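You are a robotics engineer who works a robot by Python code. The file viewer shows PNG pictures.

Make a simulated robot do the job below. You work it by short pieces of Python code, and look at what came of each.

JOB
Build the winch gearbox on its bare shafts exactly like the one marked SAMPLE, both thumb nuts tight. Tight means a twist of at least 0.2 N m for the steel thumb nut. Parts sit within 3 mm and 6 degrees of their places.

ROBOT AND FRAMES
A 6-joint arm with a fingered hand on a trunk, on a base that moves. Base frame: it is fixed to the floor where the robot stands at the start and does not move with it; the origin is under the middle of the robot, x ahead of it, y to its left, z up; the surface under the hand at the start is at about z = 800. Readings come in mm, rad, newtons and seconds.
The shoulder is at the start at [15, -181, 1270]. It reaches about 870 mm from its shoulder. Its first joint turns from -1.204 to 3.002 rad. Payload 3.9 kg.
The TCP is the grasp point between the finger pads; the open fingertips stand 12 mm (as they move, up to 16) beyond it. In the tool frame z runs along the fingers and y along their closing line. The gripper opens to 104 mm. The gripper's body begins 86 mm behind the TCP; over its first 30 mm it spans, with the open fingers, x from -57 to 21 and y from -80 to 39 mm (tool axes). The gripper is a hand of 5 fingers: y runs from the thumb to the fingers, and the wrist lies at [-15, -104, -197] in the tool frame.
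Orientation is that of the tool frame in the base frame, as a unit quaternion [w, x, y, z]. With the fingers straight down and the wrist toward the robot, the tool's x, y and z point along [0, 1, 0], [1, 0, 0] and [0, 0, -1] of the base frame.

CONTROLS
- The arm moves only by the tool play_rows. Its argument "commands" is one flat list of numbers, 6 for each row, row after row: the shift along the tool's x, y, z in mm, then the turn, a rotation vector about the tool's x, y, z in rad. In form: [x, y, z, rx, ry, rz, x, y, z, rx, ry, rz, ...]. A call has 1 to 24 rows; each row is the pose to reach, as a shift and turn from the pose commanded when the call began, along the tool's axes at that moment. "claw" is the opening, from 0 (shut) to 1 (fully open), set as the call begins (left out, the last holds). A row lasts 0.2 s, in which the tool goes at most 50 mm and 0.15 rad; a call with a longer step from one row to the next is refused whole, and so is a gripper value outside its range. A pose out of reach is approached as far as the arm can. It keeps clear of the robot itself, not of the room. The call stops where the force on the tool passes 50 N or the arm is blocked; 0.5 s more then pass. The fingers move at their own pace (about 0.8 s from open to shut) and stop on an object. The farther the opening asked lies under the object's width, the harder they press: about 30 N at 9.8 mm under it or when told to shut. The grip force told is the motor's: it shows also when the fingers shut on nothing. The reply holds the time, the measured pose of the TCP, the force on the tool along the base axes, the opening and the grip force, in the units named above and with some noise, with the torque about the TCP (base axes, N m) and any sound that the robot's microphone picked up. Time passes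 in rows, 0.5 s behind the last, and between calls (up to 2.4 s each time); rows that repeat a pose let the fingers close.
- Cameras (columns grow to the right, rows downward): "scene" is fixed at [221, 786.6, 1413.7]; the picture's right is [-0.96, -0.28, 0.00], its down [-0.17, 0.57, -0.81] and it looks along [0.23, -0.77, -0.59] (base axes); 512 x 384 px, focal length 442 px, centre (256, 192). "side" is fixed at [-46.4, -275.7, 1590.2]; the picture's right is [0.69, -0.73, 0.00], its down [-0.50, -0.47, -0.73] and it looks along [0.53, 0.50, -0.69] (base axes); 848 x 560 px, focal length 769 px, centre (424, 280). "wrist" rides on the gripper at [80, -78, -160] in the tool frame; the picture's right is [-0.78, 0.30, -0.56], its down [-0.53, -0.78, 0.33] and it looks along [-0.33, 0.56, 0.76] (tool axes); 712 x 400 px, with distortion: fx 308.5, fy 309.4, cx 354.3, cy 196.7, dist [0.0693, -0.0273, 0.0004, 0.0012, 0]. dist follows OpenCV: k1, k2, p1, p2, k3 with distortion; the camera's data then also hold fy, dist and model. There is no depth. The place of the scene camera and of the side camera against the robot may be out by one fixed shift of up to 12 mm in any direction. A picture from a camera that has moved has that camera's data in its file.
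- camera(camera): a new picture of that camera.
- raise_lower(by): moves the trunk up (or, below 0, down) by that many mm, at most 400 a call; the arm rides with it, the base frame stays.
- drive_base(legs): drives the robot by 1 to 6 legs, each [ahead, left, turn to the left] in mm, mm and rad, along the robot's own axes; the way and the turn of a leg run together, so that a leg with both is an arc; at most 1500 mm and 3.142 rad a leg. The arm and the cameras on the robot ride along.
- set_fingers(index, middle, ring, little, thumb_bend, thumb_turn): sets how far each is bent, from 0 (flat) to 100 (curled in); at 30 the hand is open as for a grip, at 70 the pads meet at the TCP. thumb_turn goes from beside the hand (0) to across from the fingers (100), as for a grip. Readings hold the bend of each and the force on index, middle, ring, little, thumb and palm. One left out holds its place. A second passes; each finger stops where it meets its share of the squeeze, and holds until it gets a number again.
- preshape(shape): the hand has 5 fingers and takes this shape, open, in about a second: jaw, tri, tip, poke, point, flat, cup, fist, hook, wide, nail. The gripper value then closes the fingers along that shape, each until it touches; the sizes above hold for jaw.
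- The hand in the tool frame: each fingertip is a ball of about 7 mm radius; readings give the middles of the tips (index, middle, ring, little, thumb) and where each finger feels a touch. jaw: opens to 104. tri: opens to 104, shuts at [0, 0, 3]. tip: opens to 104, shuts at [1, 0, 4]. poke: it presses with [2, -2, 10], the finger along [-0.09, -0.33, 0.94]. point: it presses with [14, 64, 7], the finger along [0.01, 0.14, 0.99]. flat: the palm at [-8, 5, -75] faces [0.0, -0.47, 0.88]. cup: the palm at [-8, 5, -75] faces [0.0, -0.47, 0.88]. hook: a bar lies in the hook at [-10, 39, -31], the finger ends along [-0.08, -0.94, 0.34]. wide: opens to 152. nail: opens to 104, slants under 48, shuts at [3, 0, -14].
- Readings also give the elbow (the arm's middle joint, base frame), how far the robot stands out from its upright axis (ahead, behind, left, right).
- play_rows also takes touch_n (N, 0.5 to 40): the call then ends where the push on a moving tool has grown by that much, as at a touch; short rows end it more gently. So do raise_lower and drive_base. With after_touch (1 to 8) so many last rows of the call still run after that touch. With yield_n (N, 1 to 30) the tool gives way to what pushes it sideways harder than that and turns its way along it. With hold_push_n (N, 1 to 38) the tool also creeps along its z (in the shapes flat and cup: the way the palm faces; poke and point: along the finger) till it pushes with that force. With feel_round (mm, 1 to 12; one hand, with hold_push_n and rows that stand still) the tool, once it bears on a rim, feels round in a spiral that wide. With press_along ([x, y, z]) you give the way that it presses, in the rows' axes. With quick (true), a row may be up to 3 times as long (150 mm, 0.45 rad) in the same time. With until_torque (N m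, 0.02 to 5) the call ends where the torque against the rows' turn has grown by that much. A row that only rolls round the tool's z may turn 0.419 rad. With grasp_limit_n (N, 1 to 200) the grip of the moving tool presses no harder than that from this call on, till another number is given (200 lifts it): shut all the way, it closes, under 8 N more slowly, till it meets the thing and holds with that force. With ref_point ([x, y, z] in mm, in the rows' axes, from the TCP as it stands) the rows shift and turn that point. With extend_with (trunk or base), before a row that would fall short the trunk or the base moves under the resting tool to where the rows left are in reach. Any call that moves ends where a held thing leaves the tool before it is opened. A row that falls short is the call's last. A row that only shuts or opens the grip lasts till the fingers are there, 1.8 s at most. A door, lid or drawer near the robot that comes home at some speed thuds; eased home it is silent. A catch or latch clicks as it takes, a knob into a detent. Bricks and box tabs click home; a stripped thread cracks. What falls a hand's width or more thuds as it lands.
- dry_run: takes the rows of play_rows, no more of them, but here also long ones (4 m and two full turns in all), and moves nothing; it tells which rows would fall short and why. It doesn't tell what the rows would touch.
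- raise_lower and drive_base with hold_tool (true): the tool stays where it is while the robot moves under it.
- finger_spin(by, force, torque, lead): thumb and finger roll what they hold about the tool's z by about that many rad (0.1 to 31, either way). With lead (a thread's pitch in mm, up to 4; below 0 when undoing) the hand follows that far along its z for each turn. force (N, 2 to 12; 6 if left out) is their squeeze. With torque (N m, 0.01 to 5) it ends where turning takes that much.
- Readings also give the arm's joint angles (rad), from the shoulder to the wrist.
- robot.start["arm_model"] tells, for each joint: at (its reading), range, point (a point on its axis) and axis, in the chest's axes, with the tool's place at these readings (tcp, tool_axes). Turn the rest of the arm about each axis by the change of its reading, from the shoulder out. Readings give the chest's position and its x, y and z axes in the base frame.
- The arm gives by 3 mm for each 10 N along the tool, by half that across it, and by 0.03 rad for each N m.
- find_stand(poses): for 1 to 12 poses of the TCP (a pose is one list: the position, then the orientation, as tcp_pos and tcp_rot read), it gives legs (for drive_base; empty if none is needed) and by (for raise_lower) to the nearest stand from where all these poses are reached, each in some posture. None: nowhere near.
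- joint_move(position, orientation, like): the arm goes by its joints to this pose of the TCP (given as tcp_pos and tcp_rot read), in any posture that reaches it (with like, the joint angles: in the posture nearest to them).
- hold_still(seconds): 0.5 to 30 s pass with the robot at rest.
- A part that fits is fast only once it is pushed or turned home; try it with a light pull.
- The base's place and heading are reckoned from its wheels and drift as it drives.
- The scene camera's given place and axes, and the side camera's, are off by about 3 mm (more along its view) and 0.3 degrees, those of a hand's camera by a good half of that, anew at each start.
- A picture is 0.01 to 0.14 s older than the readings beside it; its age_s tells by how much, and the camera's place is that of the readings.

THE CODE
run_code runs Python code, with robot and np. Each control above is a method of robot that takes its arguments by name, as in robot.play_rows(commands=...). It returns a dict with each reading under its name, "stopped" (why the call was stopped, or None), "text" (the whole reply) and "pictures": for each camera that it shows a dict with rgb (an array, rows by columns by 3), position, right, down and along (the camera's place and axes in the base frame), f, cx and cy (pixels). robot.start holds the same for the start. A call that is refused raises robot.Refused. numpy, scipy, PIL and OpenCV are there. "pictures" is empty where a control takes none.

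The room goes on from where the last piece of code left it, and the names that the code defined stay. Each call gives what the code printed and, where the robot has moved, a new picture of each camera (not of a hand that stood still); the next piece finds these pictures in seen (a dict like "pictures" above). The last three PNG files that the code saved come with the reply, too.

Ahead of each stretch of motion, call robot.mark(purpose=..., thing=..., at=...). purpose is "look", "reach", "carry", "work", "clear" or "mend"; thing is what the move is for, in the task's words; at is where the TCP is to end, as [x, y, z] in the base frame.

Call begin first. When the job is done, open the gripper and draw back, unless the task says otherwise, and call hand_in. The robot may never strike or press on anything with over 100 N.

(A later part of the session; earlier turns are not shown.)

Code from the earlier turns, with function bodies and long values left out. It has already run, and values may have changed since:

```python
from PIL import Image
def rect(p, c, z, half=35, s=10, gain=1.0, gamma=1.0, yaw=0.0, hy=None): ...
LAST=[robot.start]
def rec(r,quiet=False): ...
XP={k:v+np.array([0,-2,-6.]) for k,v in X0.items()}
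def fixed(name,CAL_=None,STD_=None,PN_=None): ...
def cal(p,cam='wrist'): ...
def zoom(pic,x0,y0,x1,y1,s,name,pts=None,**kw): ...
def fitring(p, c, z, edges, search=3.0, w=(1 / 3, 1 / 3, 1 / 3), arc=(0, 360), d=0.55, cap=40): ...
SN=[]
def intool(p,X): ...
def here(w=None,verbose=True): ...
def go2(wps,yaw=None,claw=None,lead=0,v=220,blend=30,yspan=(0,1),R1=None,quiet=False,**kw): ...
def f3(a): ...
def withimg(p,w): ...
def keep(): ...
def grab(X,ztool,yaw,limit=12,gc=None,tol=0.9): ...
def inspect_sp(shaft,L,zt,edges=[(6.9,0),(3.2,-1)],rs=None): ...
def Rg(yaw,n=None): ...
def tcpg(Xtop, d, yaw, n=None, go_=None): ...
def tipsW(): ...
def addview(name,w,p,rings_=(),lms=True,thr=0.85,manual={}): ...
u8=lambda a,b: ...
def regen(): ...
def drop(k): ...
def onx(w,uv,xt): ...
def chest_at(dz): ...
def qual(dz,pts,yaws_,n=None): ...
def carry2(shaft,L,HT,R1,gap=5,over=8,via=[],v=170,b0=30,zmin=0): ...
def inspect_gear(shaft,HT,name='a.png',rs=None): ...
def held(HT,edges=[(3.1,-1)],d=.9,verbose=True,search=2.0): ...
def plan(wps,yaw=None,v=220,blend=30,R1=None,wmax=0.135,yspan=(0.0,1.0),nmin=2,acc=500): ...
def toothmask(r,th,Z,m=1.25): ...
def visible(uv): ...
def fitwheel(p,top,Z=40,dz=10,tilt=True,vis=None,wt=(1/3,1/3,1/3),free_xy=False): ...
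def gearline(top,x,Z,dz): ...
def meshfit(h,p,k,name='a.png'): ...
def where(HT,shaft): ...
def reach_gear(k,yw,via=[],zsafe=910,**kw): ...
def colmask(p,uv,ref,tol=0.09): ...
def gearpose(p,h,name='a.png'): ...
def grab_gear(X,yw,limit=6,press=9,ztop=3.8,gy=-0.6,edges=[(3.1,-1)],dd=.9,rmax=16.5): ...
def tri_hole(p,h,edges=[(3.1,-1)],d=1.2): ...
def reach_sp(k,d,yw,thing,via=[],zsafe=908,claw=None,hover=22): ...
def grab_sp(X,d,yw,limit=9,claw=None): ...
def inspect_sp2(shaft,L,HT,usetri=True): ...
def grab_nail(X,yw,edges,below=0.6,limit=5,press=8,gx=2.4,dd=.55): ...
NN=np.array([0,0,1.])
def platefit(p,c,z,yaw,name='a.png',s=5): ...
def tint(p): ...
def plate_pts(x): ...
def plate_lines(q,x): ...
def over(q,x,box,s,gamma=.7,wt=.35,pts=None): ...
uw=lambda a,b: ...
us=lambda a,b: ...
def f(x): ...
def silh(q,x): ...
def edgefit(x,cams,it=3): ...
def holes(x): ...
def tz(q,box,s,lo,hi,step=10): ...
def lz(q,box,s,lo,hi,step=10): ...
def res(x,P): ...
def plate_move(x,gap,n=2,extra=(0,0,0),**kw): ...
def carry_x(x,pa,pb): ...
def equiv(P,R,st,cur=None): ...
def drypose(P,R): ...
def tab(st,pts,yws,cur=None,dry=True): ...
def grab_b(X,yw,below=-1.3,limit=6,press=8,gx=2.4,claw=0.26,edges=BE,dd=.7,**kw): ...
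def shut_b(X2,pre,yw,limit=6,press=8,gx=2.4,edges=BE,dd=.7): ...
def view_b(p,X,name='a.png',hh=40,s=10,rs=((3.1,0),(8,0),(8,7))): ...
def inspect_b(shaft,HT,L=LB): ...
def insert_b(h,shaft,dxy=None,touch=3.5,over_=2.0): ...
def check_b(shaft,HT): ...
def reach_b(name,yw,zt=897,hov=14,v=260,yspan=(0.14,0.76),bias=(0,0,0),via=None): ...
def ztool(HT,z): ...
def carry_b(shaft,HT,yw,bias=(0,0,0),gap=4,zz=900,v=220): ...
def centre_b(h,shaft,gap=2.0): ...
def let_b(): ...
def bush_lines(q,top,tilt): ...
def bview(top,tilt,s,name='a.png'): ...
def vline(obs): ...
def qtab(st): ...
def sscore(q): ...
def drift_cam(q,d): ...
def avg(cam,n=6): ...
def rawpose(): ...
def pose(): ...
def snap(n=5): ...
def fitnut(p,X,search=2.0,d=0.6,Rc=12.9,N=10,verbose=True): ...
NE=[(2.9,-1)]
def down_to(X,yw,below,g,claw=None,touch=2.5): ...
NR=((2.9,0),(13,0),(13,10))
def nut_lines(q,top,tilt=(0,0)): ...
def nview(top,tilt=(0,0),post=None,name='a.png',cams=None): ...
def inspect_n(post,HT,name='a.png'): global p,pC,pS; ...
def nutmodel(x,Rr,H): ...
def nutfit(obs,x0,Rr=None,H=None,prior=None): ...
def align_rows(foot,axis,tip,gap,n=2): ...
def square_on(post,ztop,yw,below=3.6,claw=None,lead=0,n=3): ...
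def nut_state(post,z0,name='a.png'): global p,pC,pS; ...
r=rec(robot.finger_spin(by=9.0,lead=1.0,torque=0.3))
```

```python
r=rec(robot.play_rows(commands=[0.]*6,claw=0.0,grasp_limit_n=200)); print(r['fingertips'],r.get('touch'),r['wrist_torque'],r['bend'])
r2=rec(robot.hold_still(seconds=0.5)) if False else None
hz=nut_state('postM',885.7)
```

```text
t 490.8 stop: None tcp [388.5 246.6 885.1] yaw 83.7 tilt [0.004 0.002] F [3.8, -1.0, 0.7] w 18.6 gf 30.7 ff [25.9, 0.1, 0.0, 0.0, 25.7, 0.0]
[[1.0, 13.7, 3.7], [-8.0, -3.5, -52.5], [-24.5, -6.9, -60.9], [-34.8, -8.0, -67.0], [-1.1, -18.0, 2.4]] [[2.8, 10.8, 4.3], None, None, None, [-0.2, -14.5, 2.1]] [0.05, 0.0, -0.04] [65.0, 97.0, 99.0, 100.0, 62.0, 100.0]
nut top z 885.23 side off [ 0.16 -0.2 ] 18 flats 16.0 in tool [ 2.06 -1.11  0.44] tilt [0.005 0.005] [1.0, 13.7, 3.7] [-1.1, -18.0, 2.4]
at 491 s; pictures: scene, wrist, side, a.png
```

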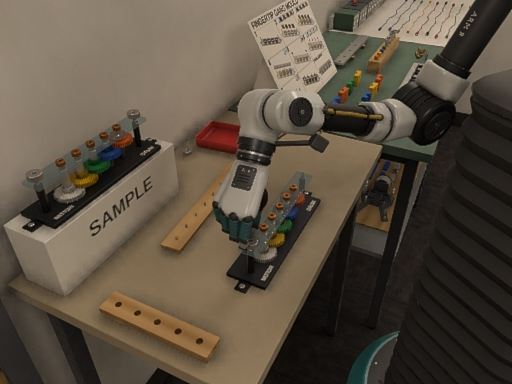

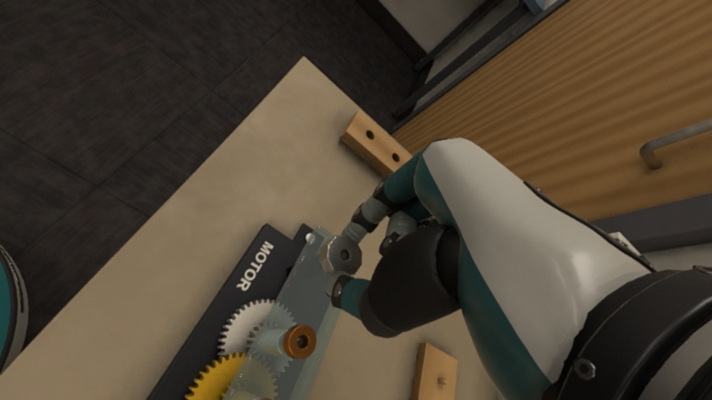

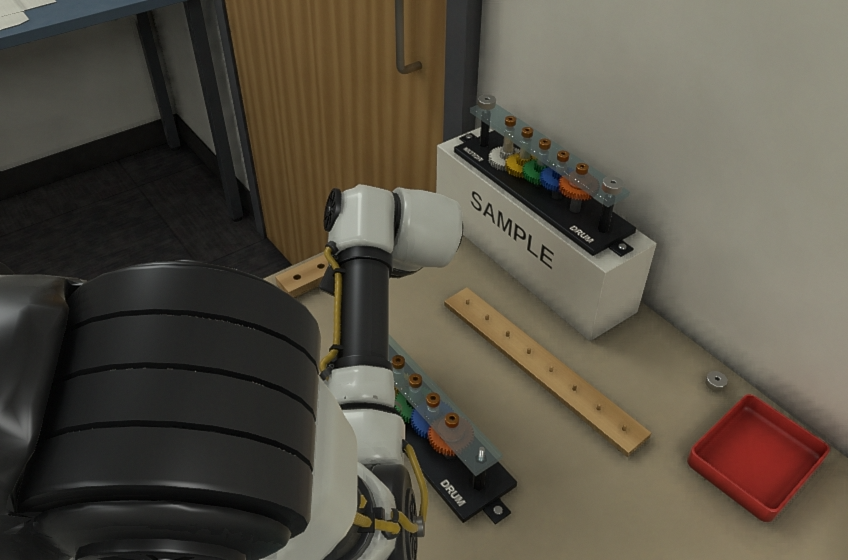

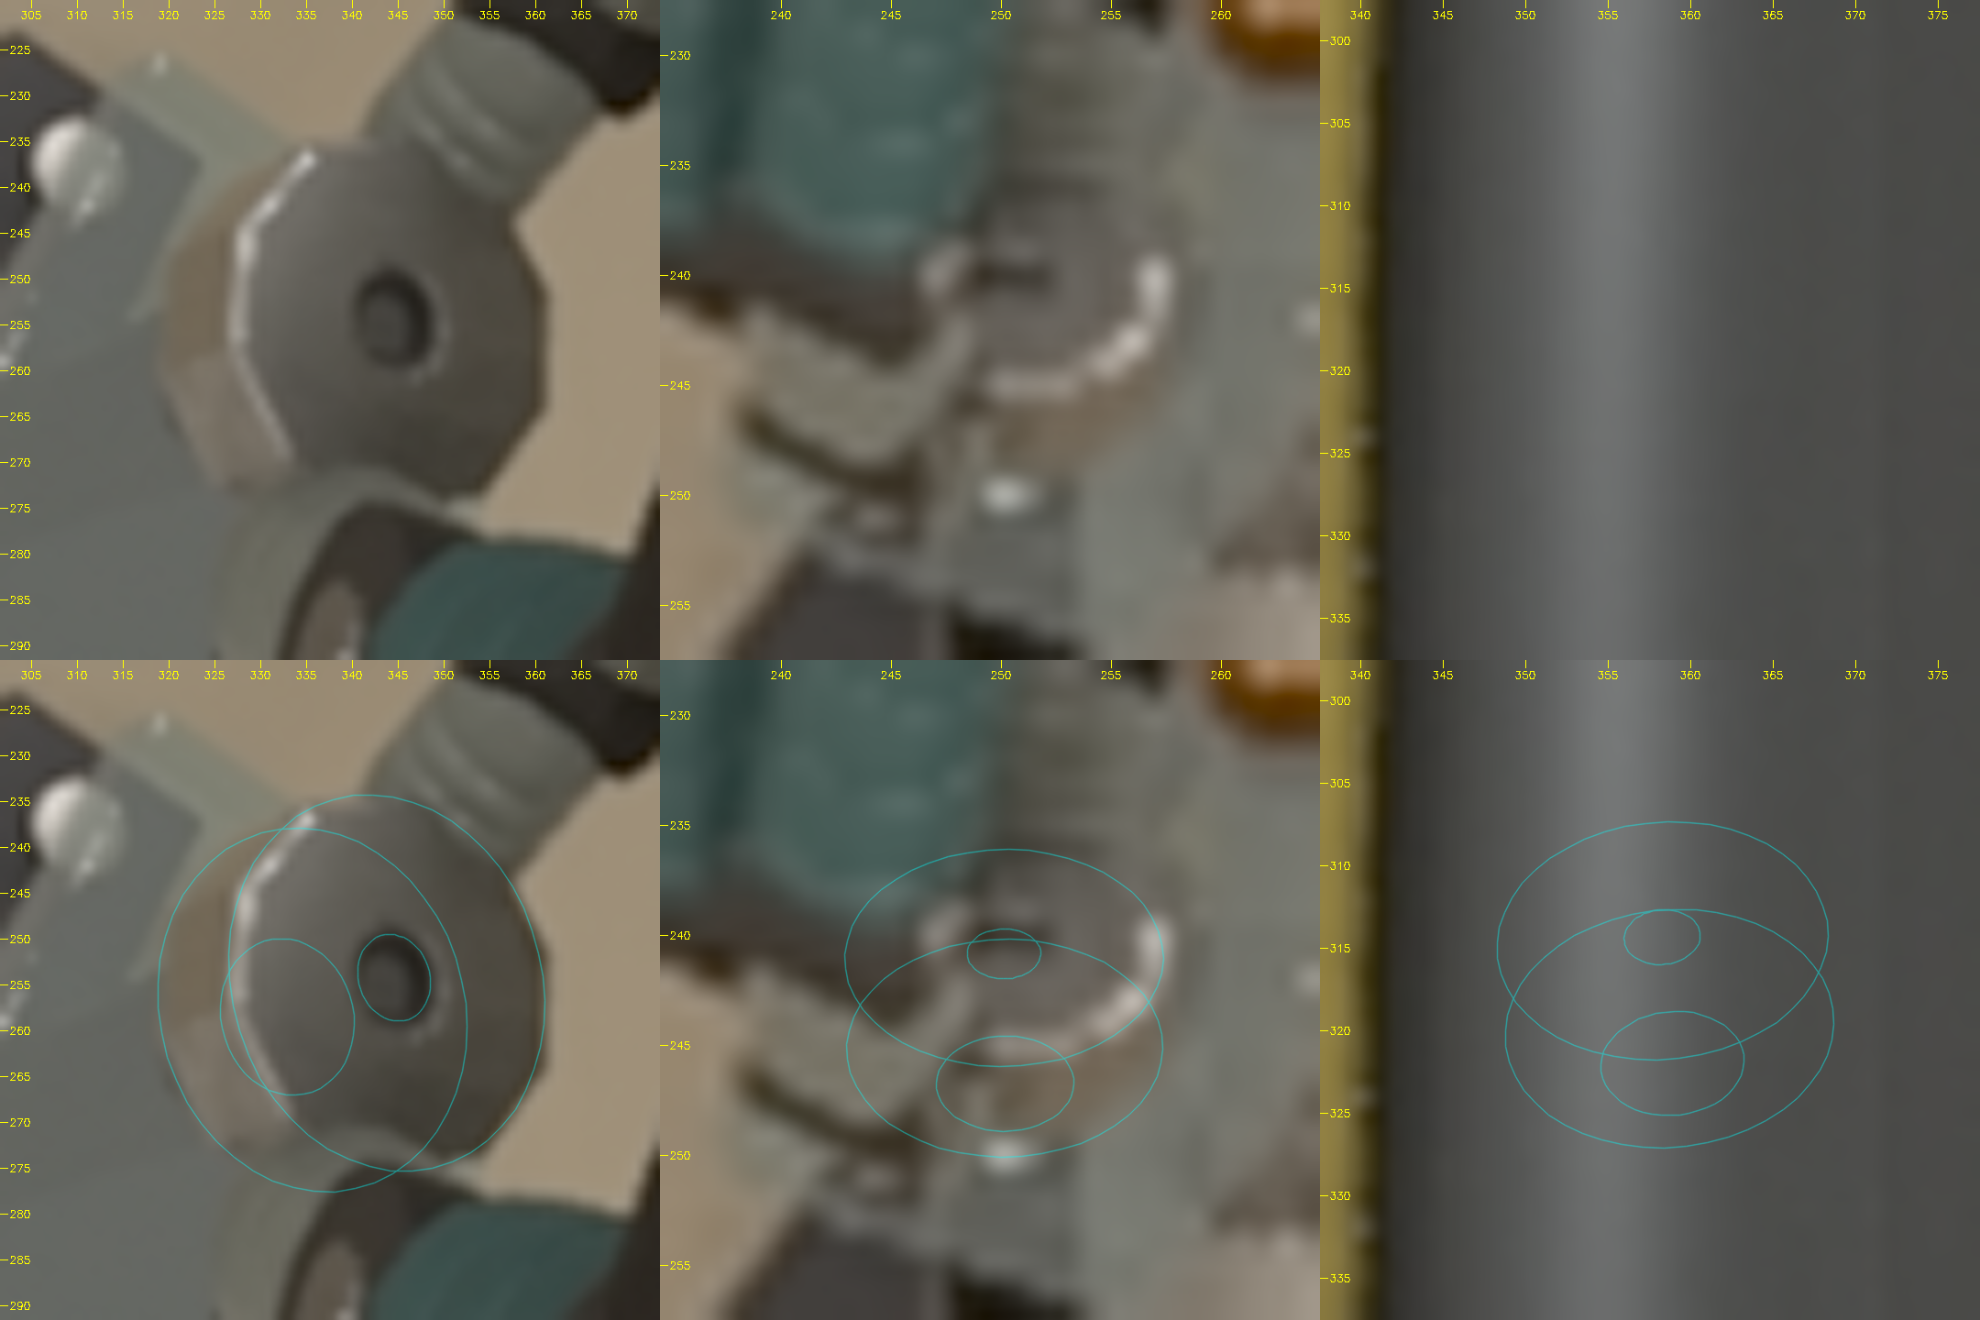

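```python
def twist(n=12,step=0.04,tq=0.33,ref=(0.8,-0.6,0)):
    cmd=[float(a) for i in range(n) for a in (0,0,0,0,0,step*(i+1))]
    r=rec(robot.play_rows(commands=cmd,until_torque=tq,ref_point=list(ref))); print(r['wrist_torque'],r.get('sound'),r['fingertips'][0],r['fingertips'][4],r.get('touch')); return r
r=twist()
hz=nut_state('postM',885.7)
```

```text
t 494.3 stop: None tcp [390.4 243.6 884.6] yaw 56.6 tilt [0.006 0.   ] F [6.7, -2.5, -0.2] w 16.7 gf 30.2 ff [28.1, 0.0, 0.0, 0.0, 29.9, 0.1]
[0.02, -0.01, 0.24] None [0.6, 14.5, 2.9] [-3.2, -18.0, 2.1] [[0.9, 10.1, 3.2], None, None, None, [-0.2, -14.5, 2.3]]
nut top z 885.81 side off [ 0.07 -0.37] 22 flats 3.0000000000000004 in tool [ 2.8  -1.44 -0.02] tilt [0.005 0.002] [0.6, 14.5, 2.9] [-3.2, -18.0, 2.1]
at 494 s; pictures: scene, wrist, side, a.png
```

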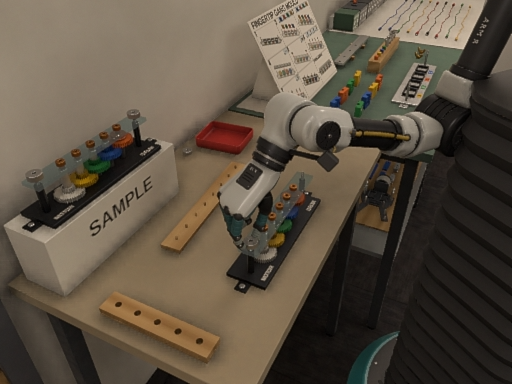

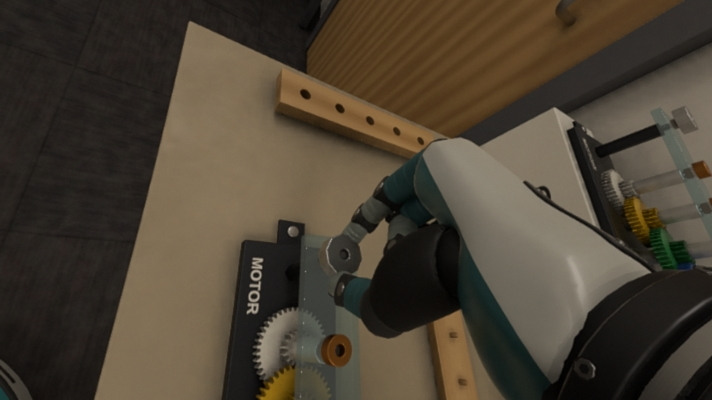

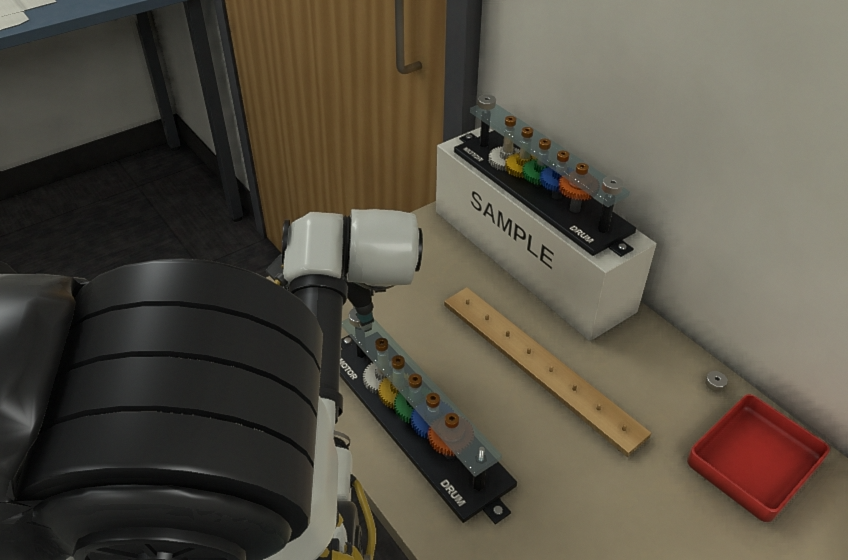

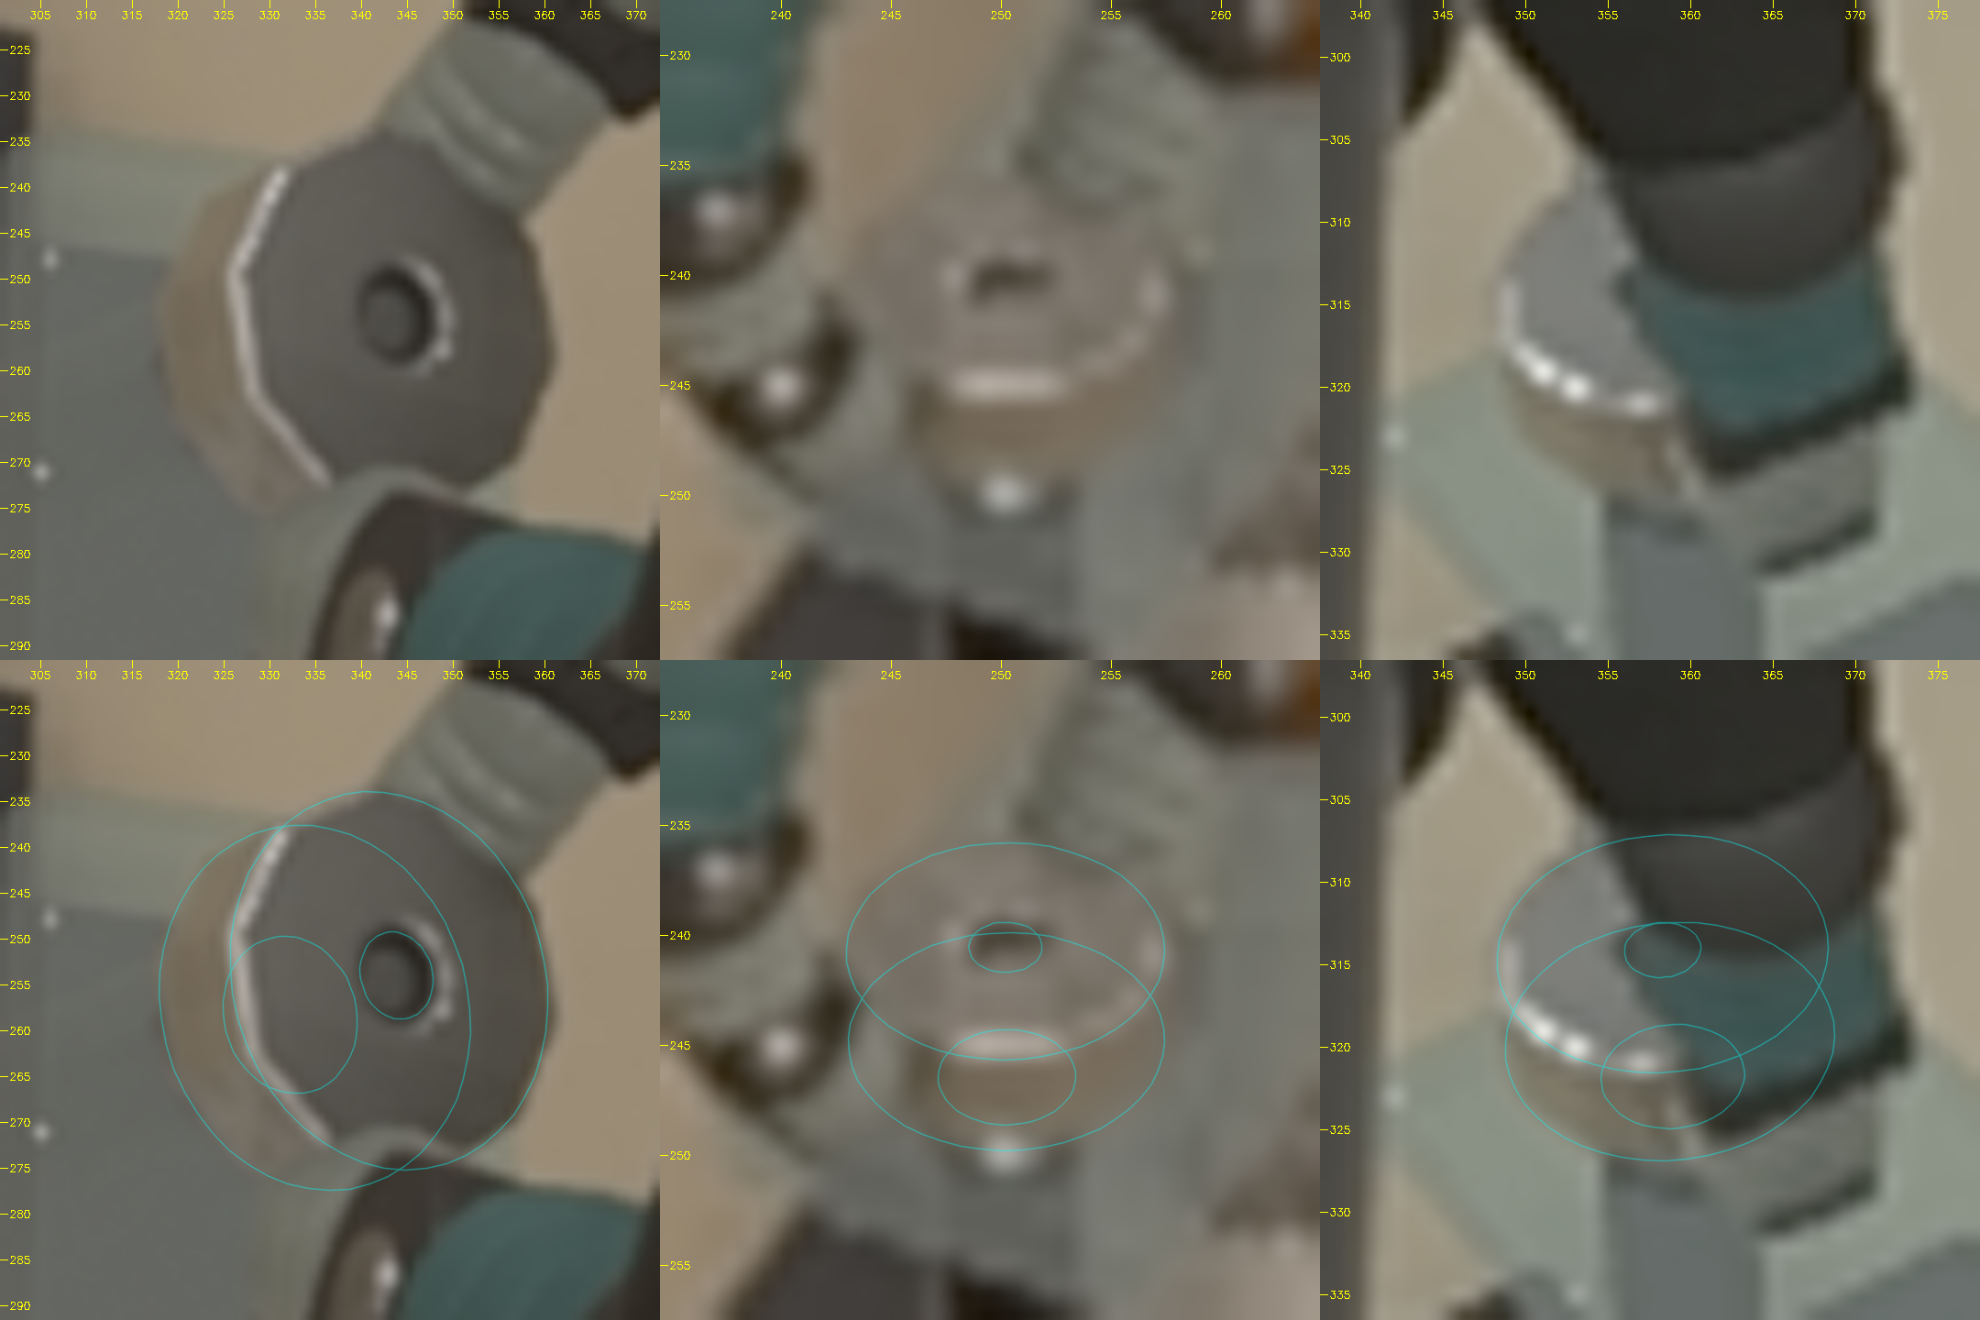

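```python
print(robot.dry_run(commands=[0,0,0,0,0,0.15,0,0,0,0,0,0.3])['text'].split('\n')[0])
r=twist(n=7,step=0.04,tq=0.10,ref=(1.5,-1.0,0))
hz=nut_state('postM',885.7)
```

```text
every row is in reach
t 496.8 stop: stopped in row 7: the torque grew by the amount asked; the commanded pose is now the measured one tcp [395.3 235.4 883.4] yaw 43.0 tilt [ 0.013 -0.016] F [8.4, -12.7, 0.1] w 16.8 gf 29.9 ff [22.2, 0.0, 0.0, 0.0, 23.4, 0.0]
[-0.05, -0.04, 0.13] None [0.8, 11.0, 1.7] [4.5, -14.8, 2.0] [[3.5, 7.6, 2.0], None, None, None, [8.2, -10.4, 1.6]]
nut top z 885.84 side off [ 0.01 -0.4 ] 23 flats 29.000000000000004 in tool [12.85  0.25 -1.11] tilt [ 0.008 -0.014] [0.8, 11.0, 1.7] [4.5, -14.8, 2.0]
at 497 s; pictures: scene, wrist, side, a.png
```

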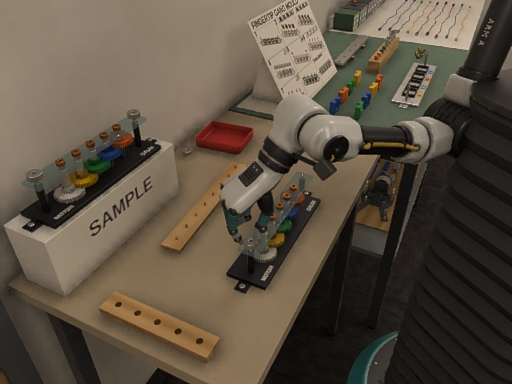

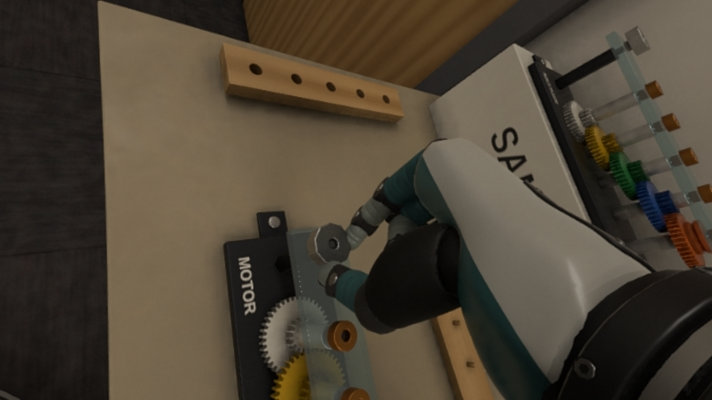

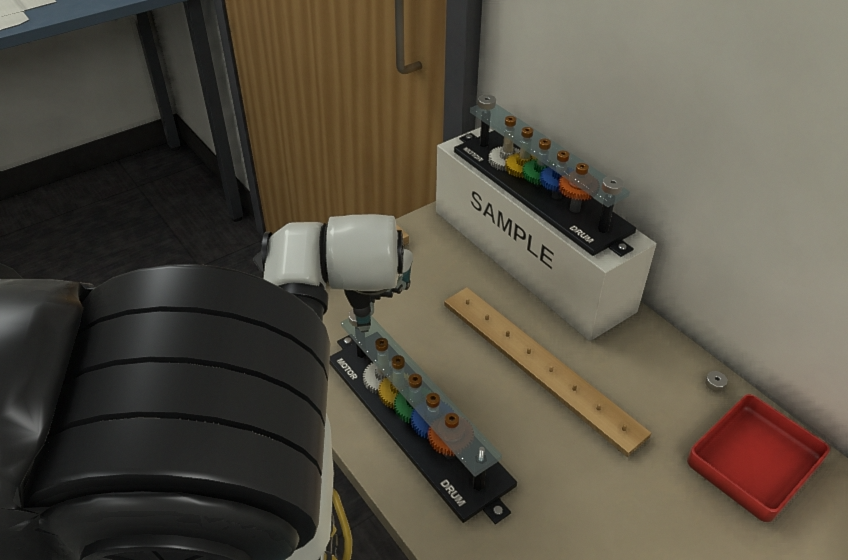

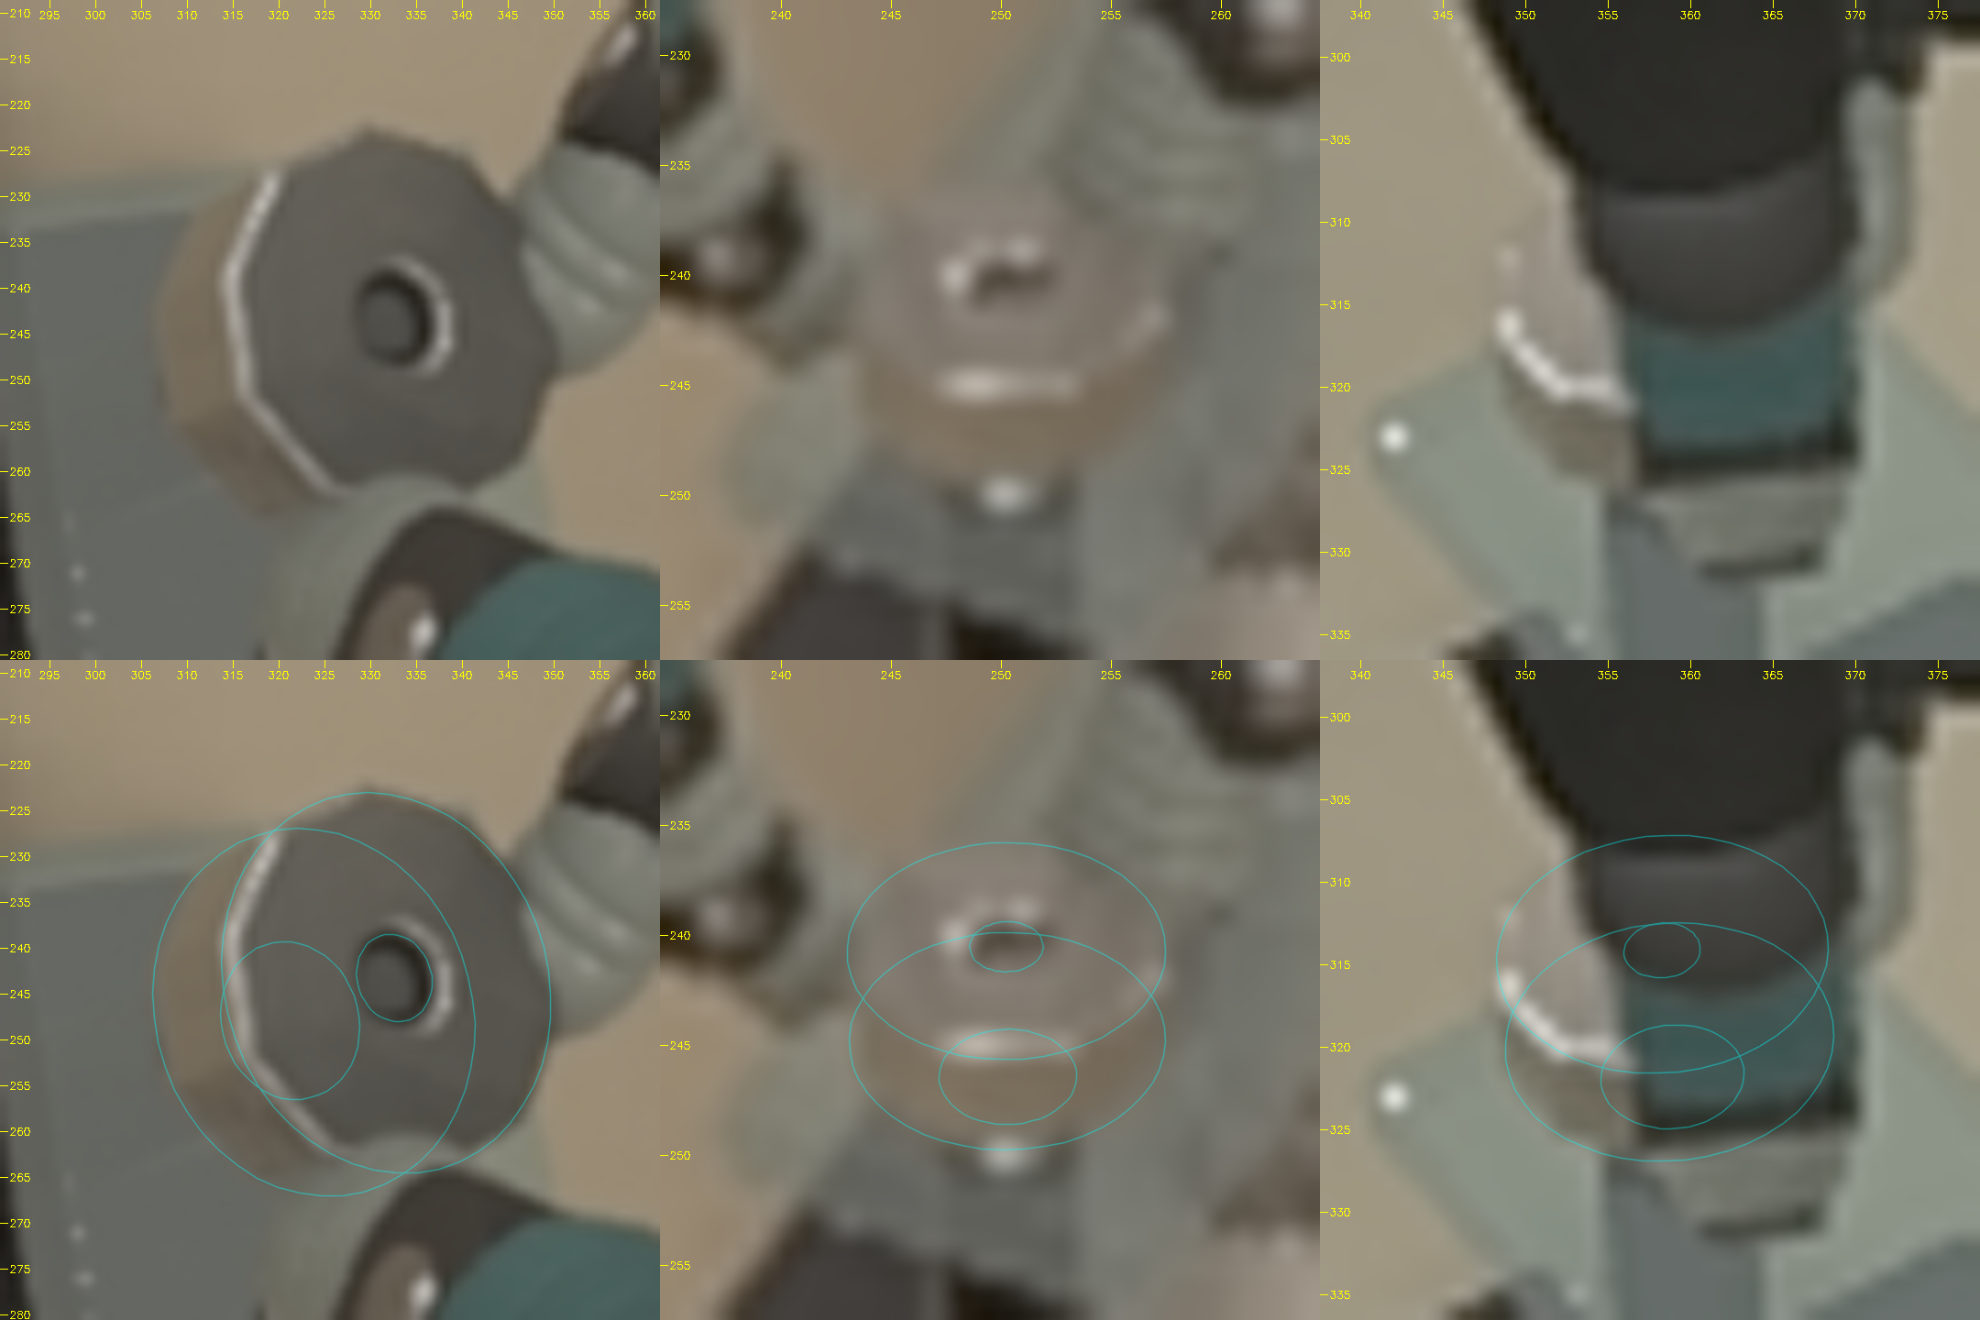

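```python
robot.mark(purpose='clear',thing='thumb nut',at=f3(pose()[0]+[0,0,35]))
rec(robot.play_rows(commands=[0.]*6,claw=0.46)); print(LAST[0]['fingertips'],LAST[0].get('sound'),LAST[0].get('touch'))
hz=nut_state('postM',885.7)
for i in (-1,-2,-3):
    pass
cand=[i for i,q in enumerate(SN) if q['read']['tcp_pos'][1]<-100 and q['read']['clock']>370]; qa=cal(SN[cand[0]]); XA,sc=fitring(qa,XP['nutA'],814.3,NE,d=1.2,search=6); print(XA,sc,fitnut(qa,XA,d=1.0))
pS=withimg(fixed('S'),avg('side',16)); XS,sc=fitring(pS,XP['nutA'],814.3,NE,d=1.4,search=4); print(XS,sc,fitnut(pS,XS,d=1.2))
Image.fromarray(np.hstack([rect(qa,XA,814.3,22,18,gamma=.6),rect(pS,XS,814.3,22,18,gamma=.8)])).save('b.png')
```

```text
t 499.5 stop: None tcp [394.5 236.1 884.1] yaw 43.1 tilt [ 0.008 -0.008] F [-0.3, 1.2, 1.1] w 48.6 gf 0.0 ff [0.1, 0.1, 0.0, 0.1, 0.9, 0.0]
[[-0.2, 30.6, 4.4], [-8.8, -4.4, -47.0], [-24.9, -7.4, -55.6], [-36.3, -7.7, -62.2], [-0.3, -32.0, 2.5]] None [None, None, None, None, [4.1, -35.0, 11.4]]
nut top z 885.91 side off [ 0.01 -0.7 ] 23 flats 22.0 in tool [10.96 -0.28 -0.59] tilt [ 0.005 -0.002] [-0.2, 30.6, 4.4] [-0.3, -32.0, 2.5]
[ 670.63665166 -112.95106025  814.3       ] 30.71088409423828 (np.float64(3.0000000000000004), array([10.6, 10.6, 10.6, 10.7, 10.6, 10.6, 10.6, 10.6, 10.6, 10.5, 10.4,
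       10.3, 10.2, 10.1, 10. ,  9.9,  9.8,  9.7,  9.8,  9.8,  9.8,  9.7,
        9.7,  9.7,  9.8,  9.9, 10. , 10. , 10. , 10.1, 10.2, 10.3, 10.3,
       10.3, 10.4, 10.5], dtype=float32))
[ 668.13665166 -114.35106025  814.3       ] 37.76757049560547 (np.float64(5.0), array([14.7, 14.9, 15. , 15. , 15.1, 15.1, 15.1, 15. , 14.9, 14.7, 14.6,
       14.5, 14.4, 14.3, 14.2, 14.1, 14.1, 14. , 14. , 14. , 14. , 13.9,
       13.8, 13.9, 14. , 14.2, 14.3, 14.3, 14.3, 14.4, 14.5, 14.6, 14.6,
       14.5, 14.5, 14.6], dtype=float32))
at 499 s; pictures: scene, wrist, side, a.png, b.png
```

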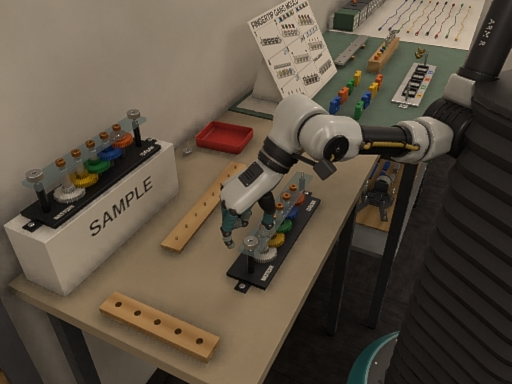

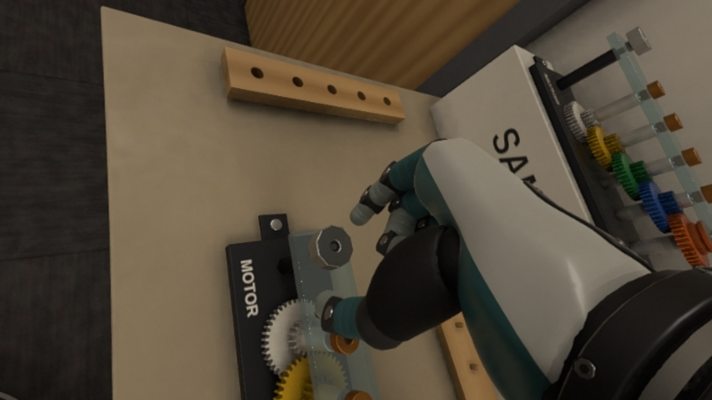

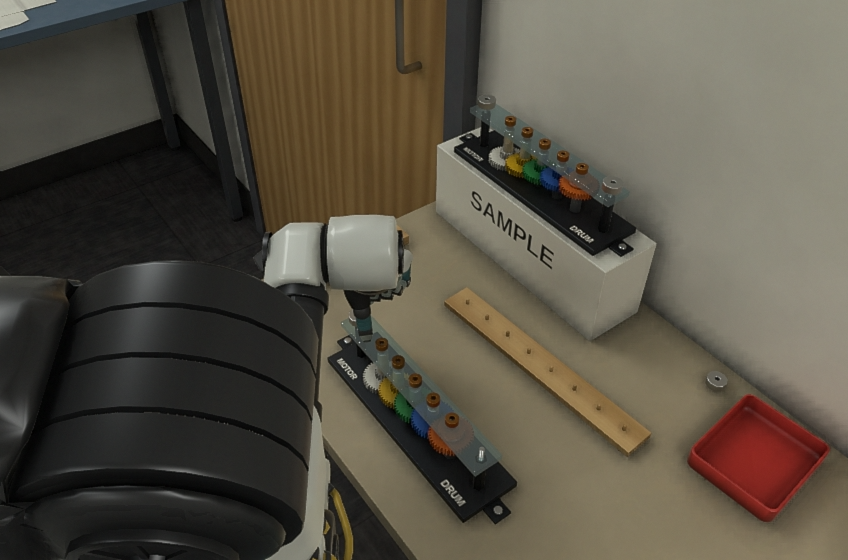

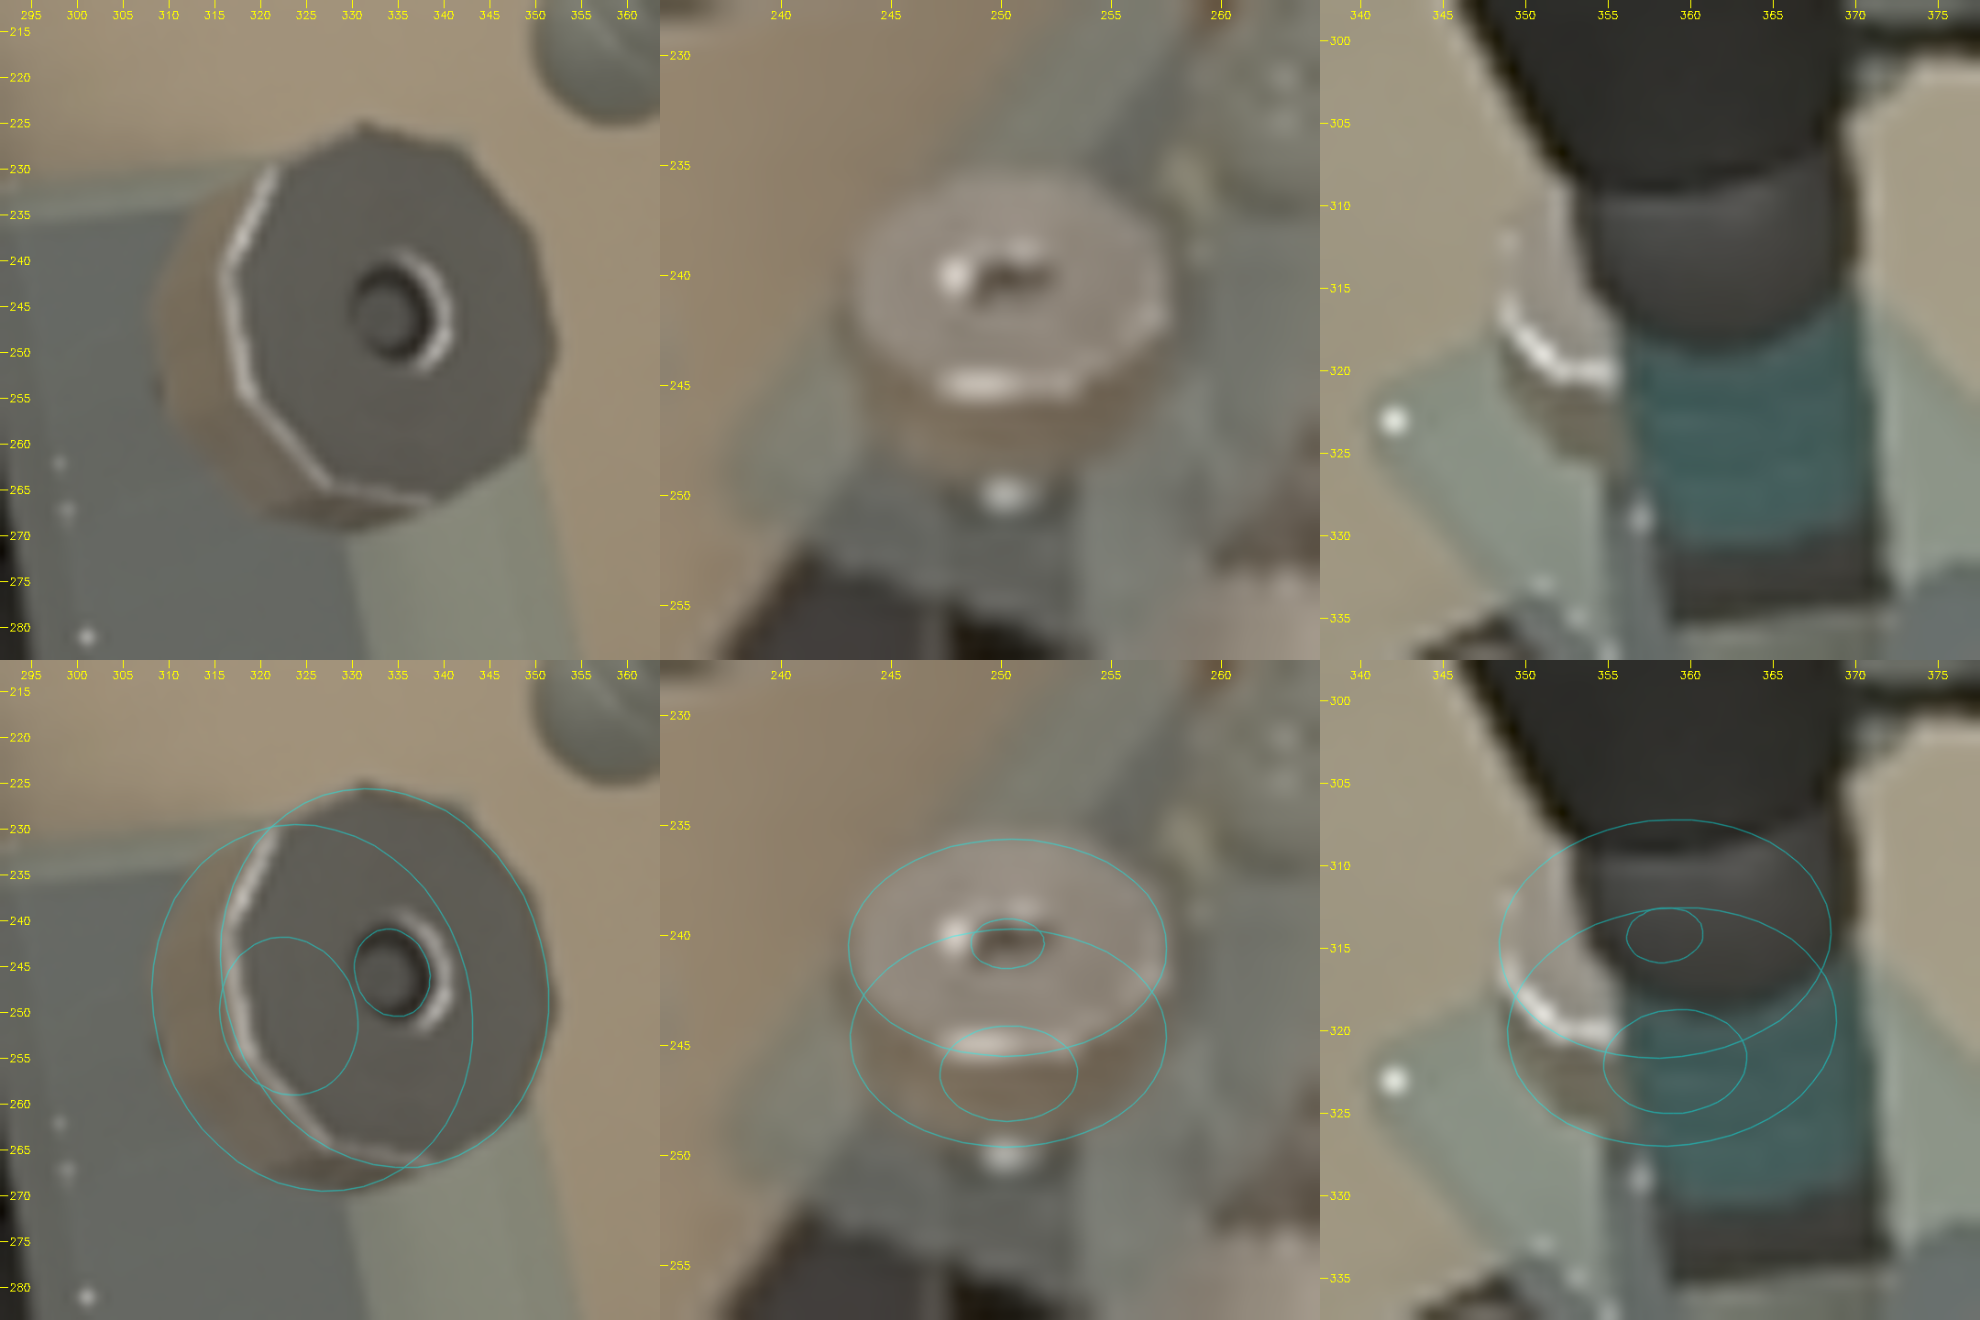

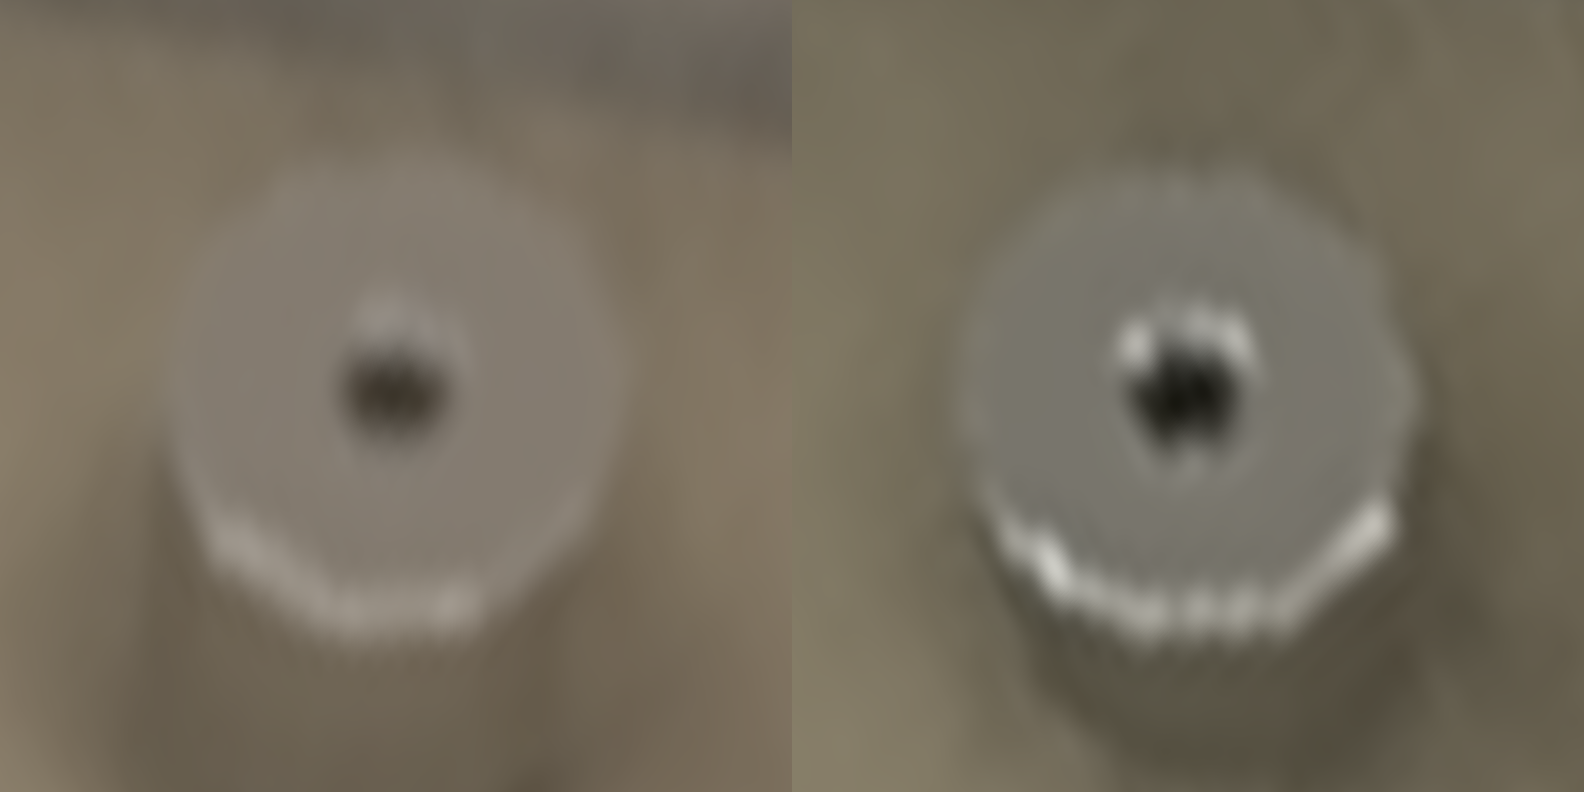

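```python
XP['nutA']=np.array([668.2,-114.3,814.3]); yw=3; R1=Rg(yw,NN); a0=pose()[0]
t=tcpg(XP['nutA'],-18,yw,NN,np.array([0.5,19,3.5])); print(t)
robot.mark(purpose='reach',thing='thumb nut',at=f3(tcpg(XP['nutA'],4,yw,NN,np.array([0.5,10,3.5]))))
go2([[a0[0],a0[1],916],[500,30,912],[t[0]-25,t[1]+12,862],t],R1=R1,v=230,blend=[14,70,25],yspan=(0.1,0.6))
w=snap(8); p=here(w); X,sc=fitring(p,XP['nutA'],814.3,NE,d=.8,search=7); print(X-XP['nutA'],sc,intool(p,X),fitnut(p,X)[0],LAST[0]['fingertips'][0],LAST[0]['fingertips'][4])
pC=withimg(fixed('C'),avg('scene',12))
Image.fromarray(np.hstack([view_b(p,X,None,hh=45,s=10,rs=NR),zoom(pC,165,105,225,165,15,None,gamma=.7)])).save('a.png')
Image.fromarray(rect(p,X,814.3,22,18,gamma=.6)).save('b.png')
```

```text
[ 649.25220682 -115.79369794  835.8       ]
t 503.7 stop: None tcp [ 645.6 -116.4  837.8] yaw 2.9 tilt [-0.001 -0.004] F [-0.2, 0.2, -0.1] w 48.6 gf 0.1 ff [0.0, 0.0, 0.0, 0.0, 0.1, 0.0]
few landmarks []
[1.05 1.35 0.  ] 31.807188034057617 [-4.67470933 22.59819565 23.47357665] 4.0 [-0.2, 30.6, 4.4] [0.3, -31.3, 2.3]
at 504 s; pictures: scene, wrist, side, a.png, b.png
```

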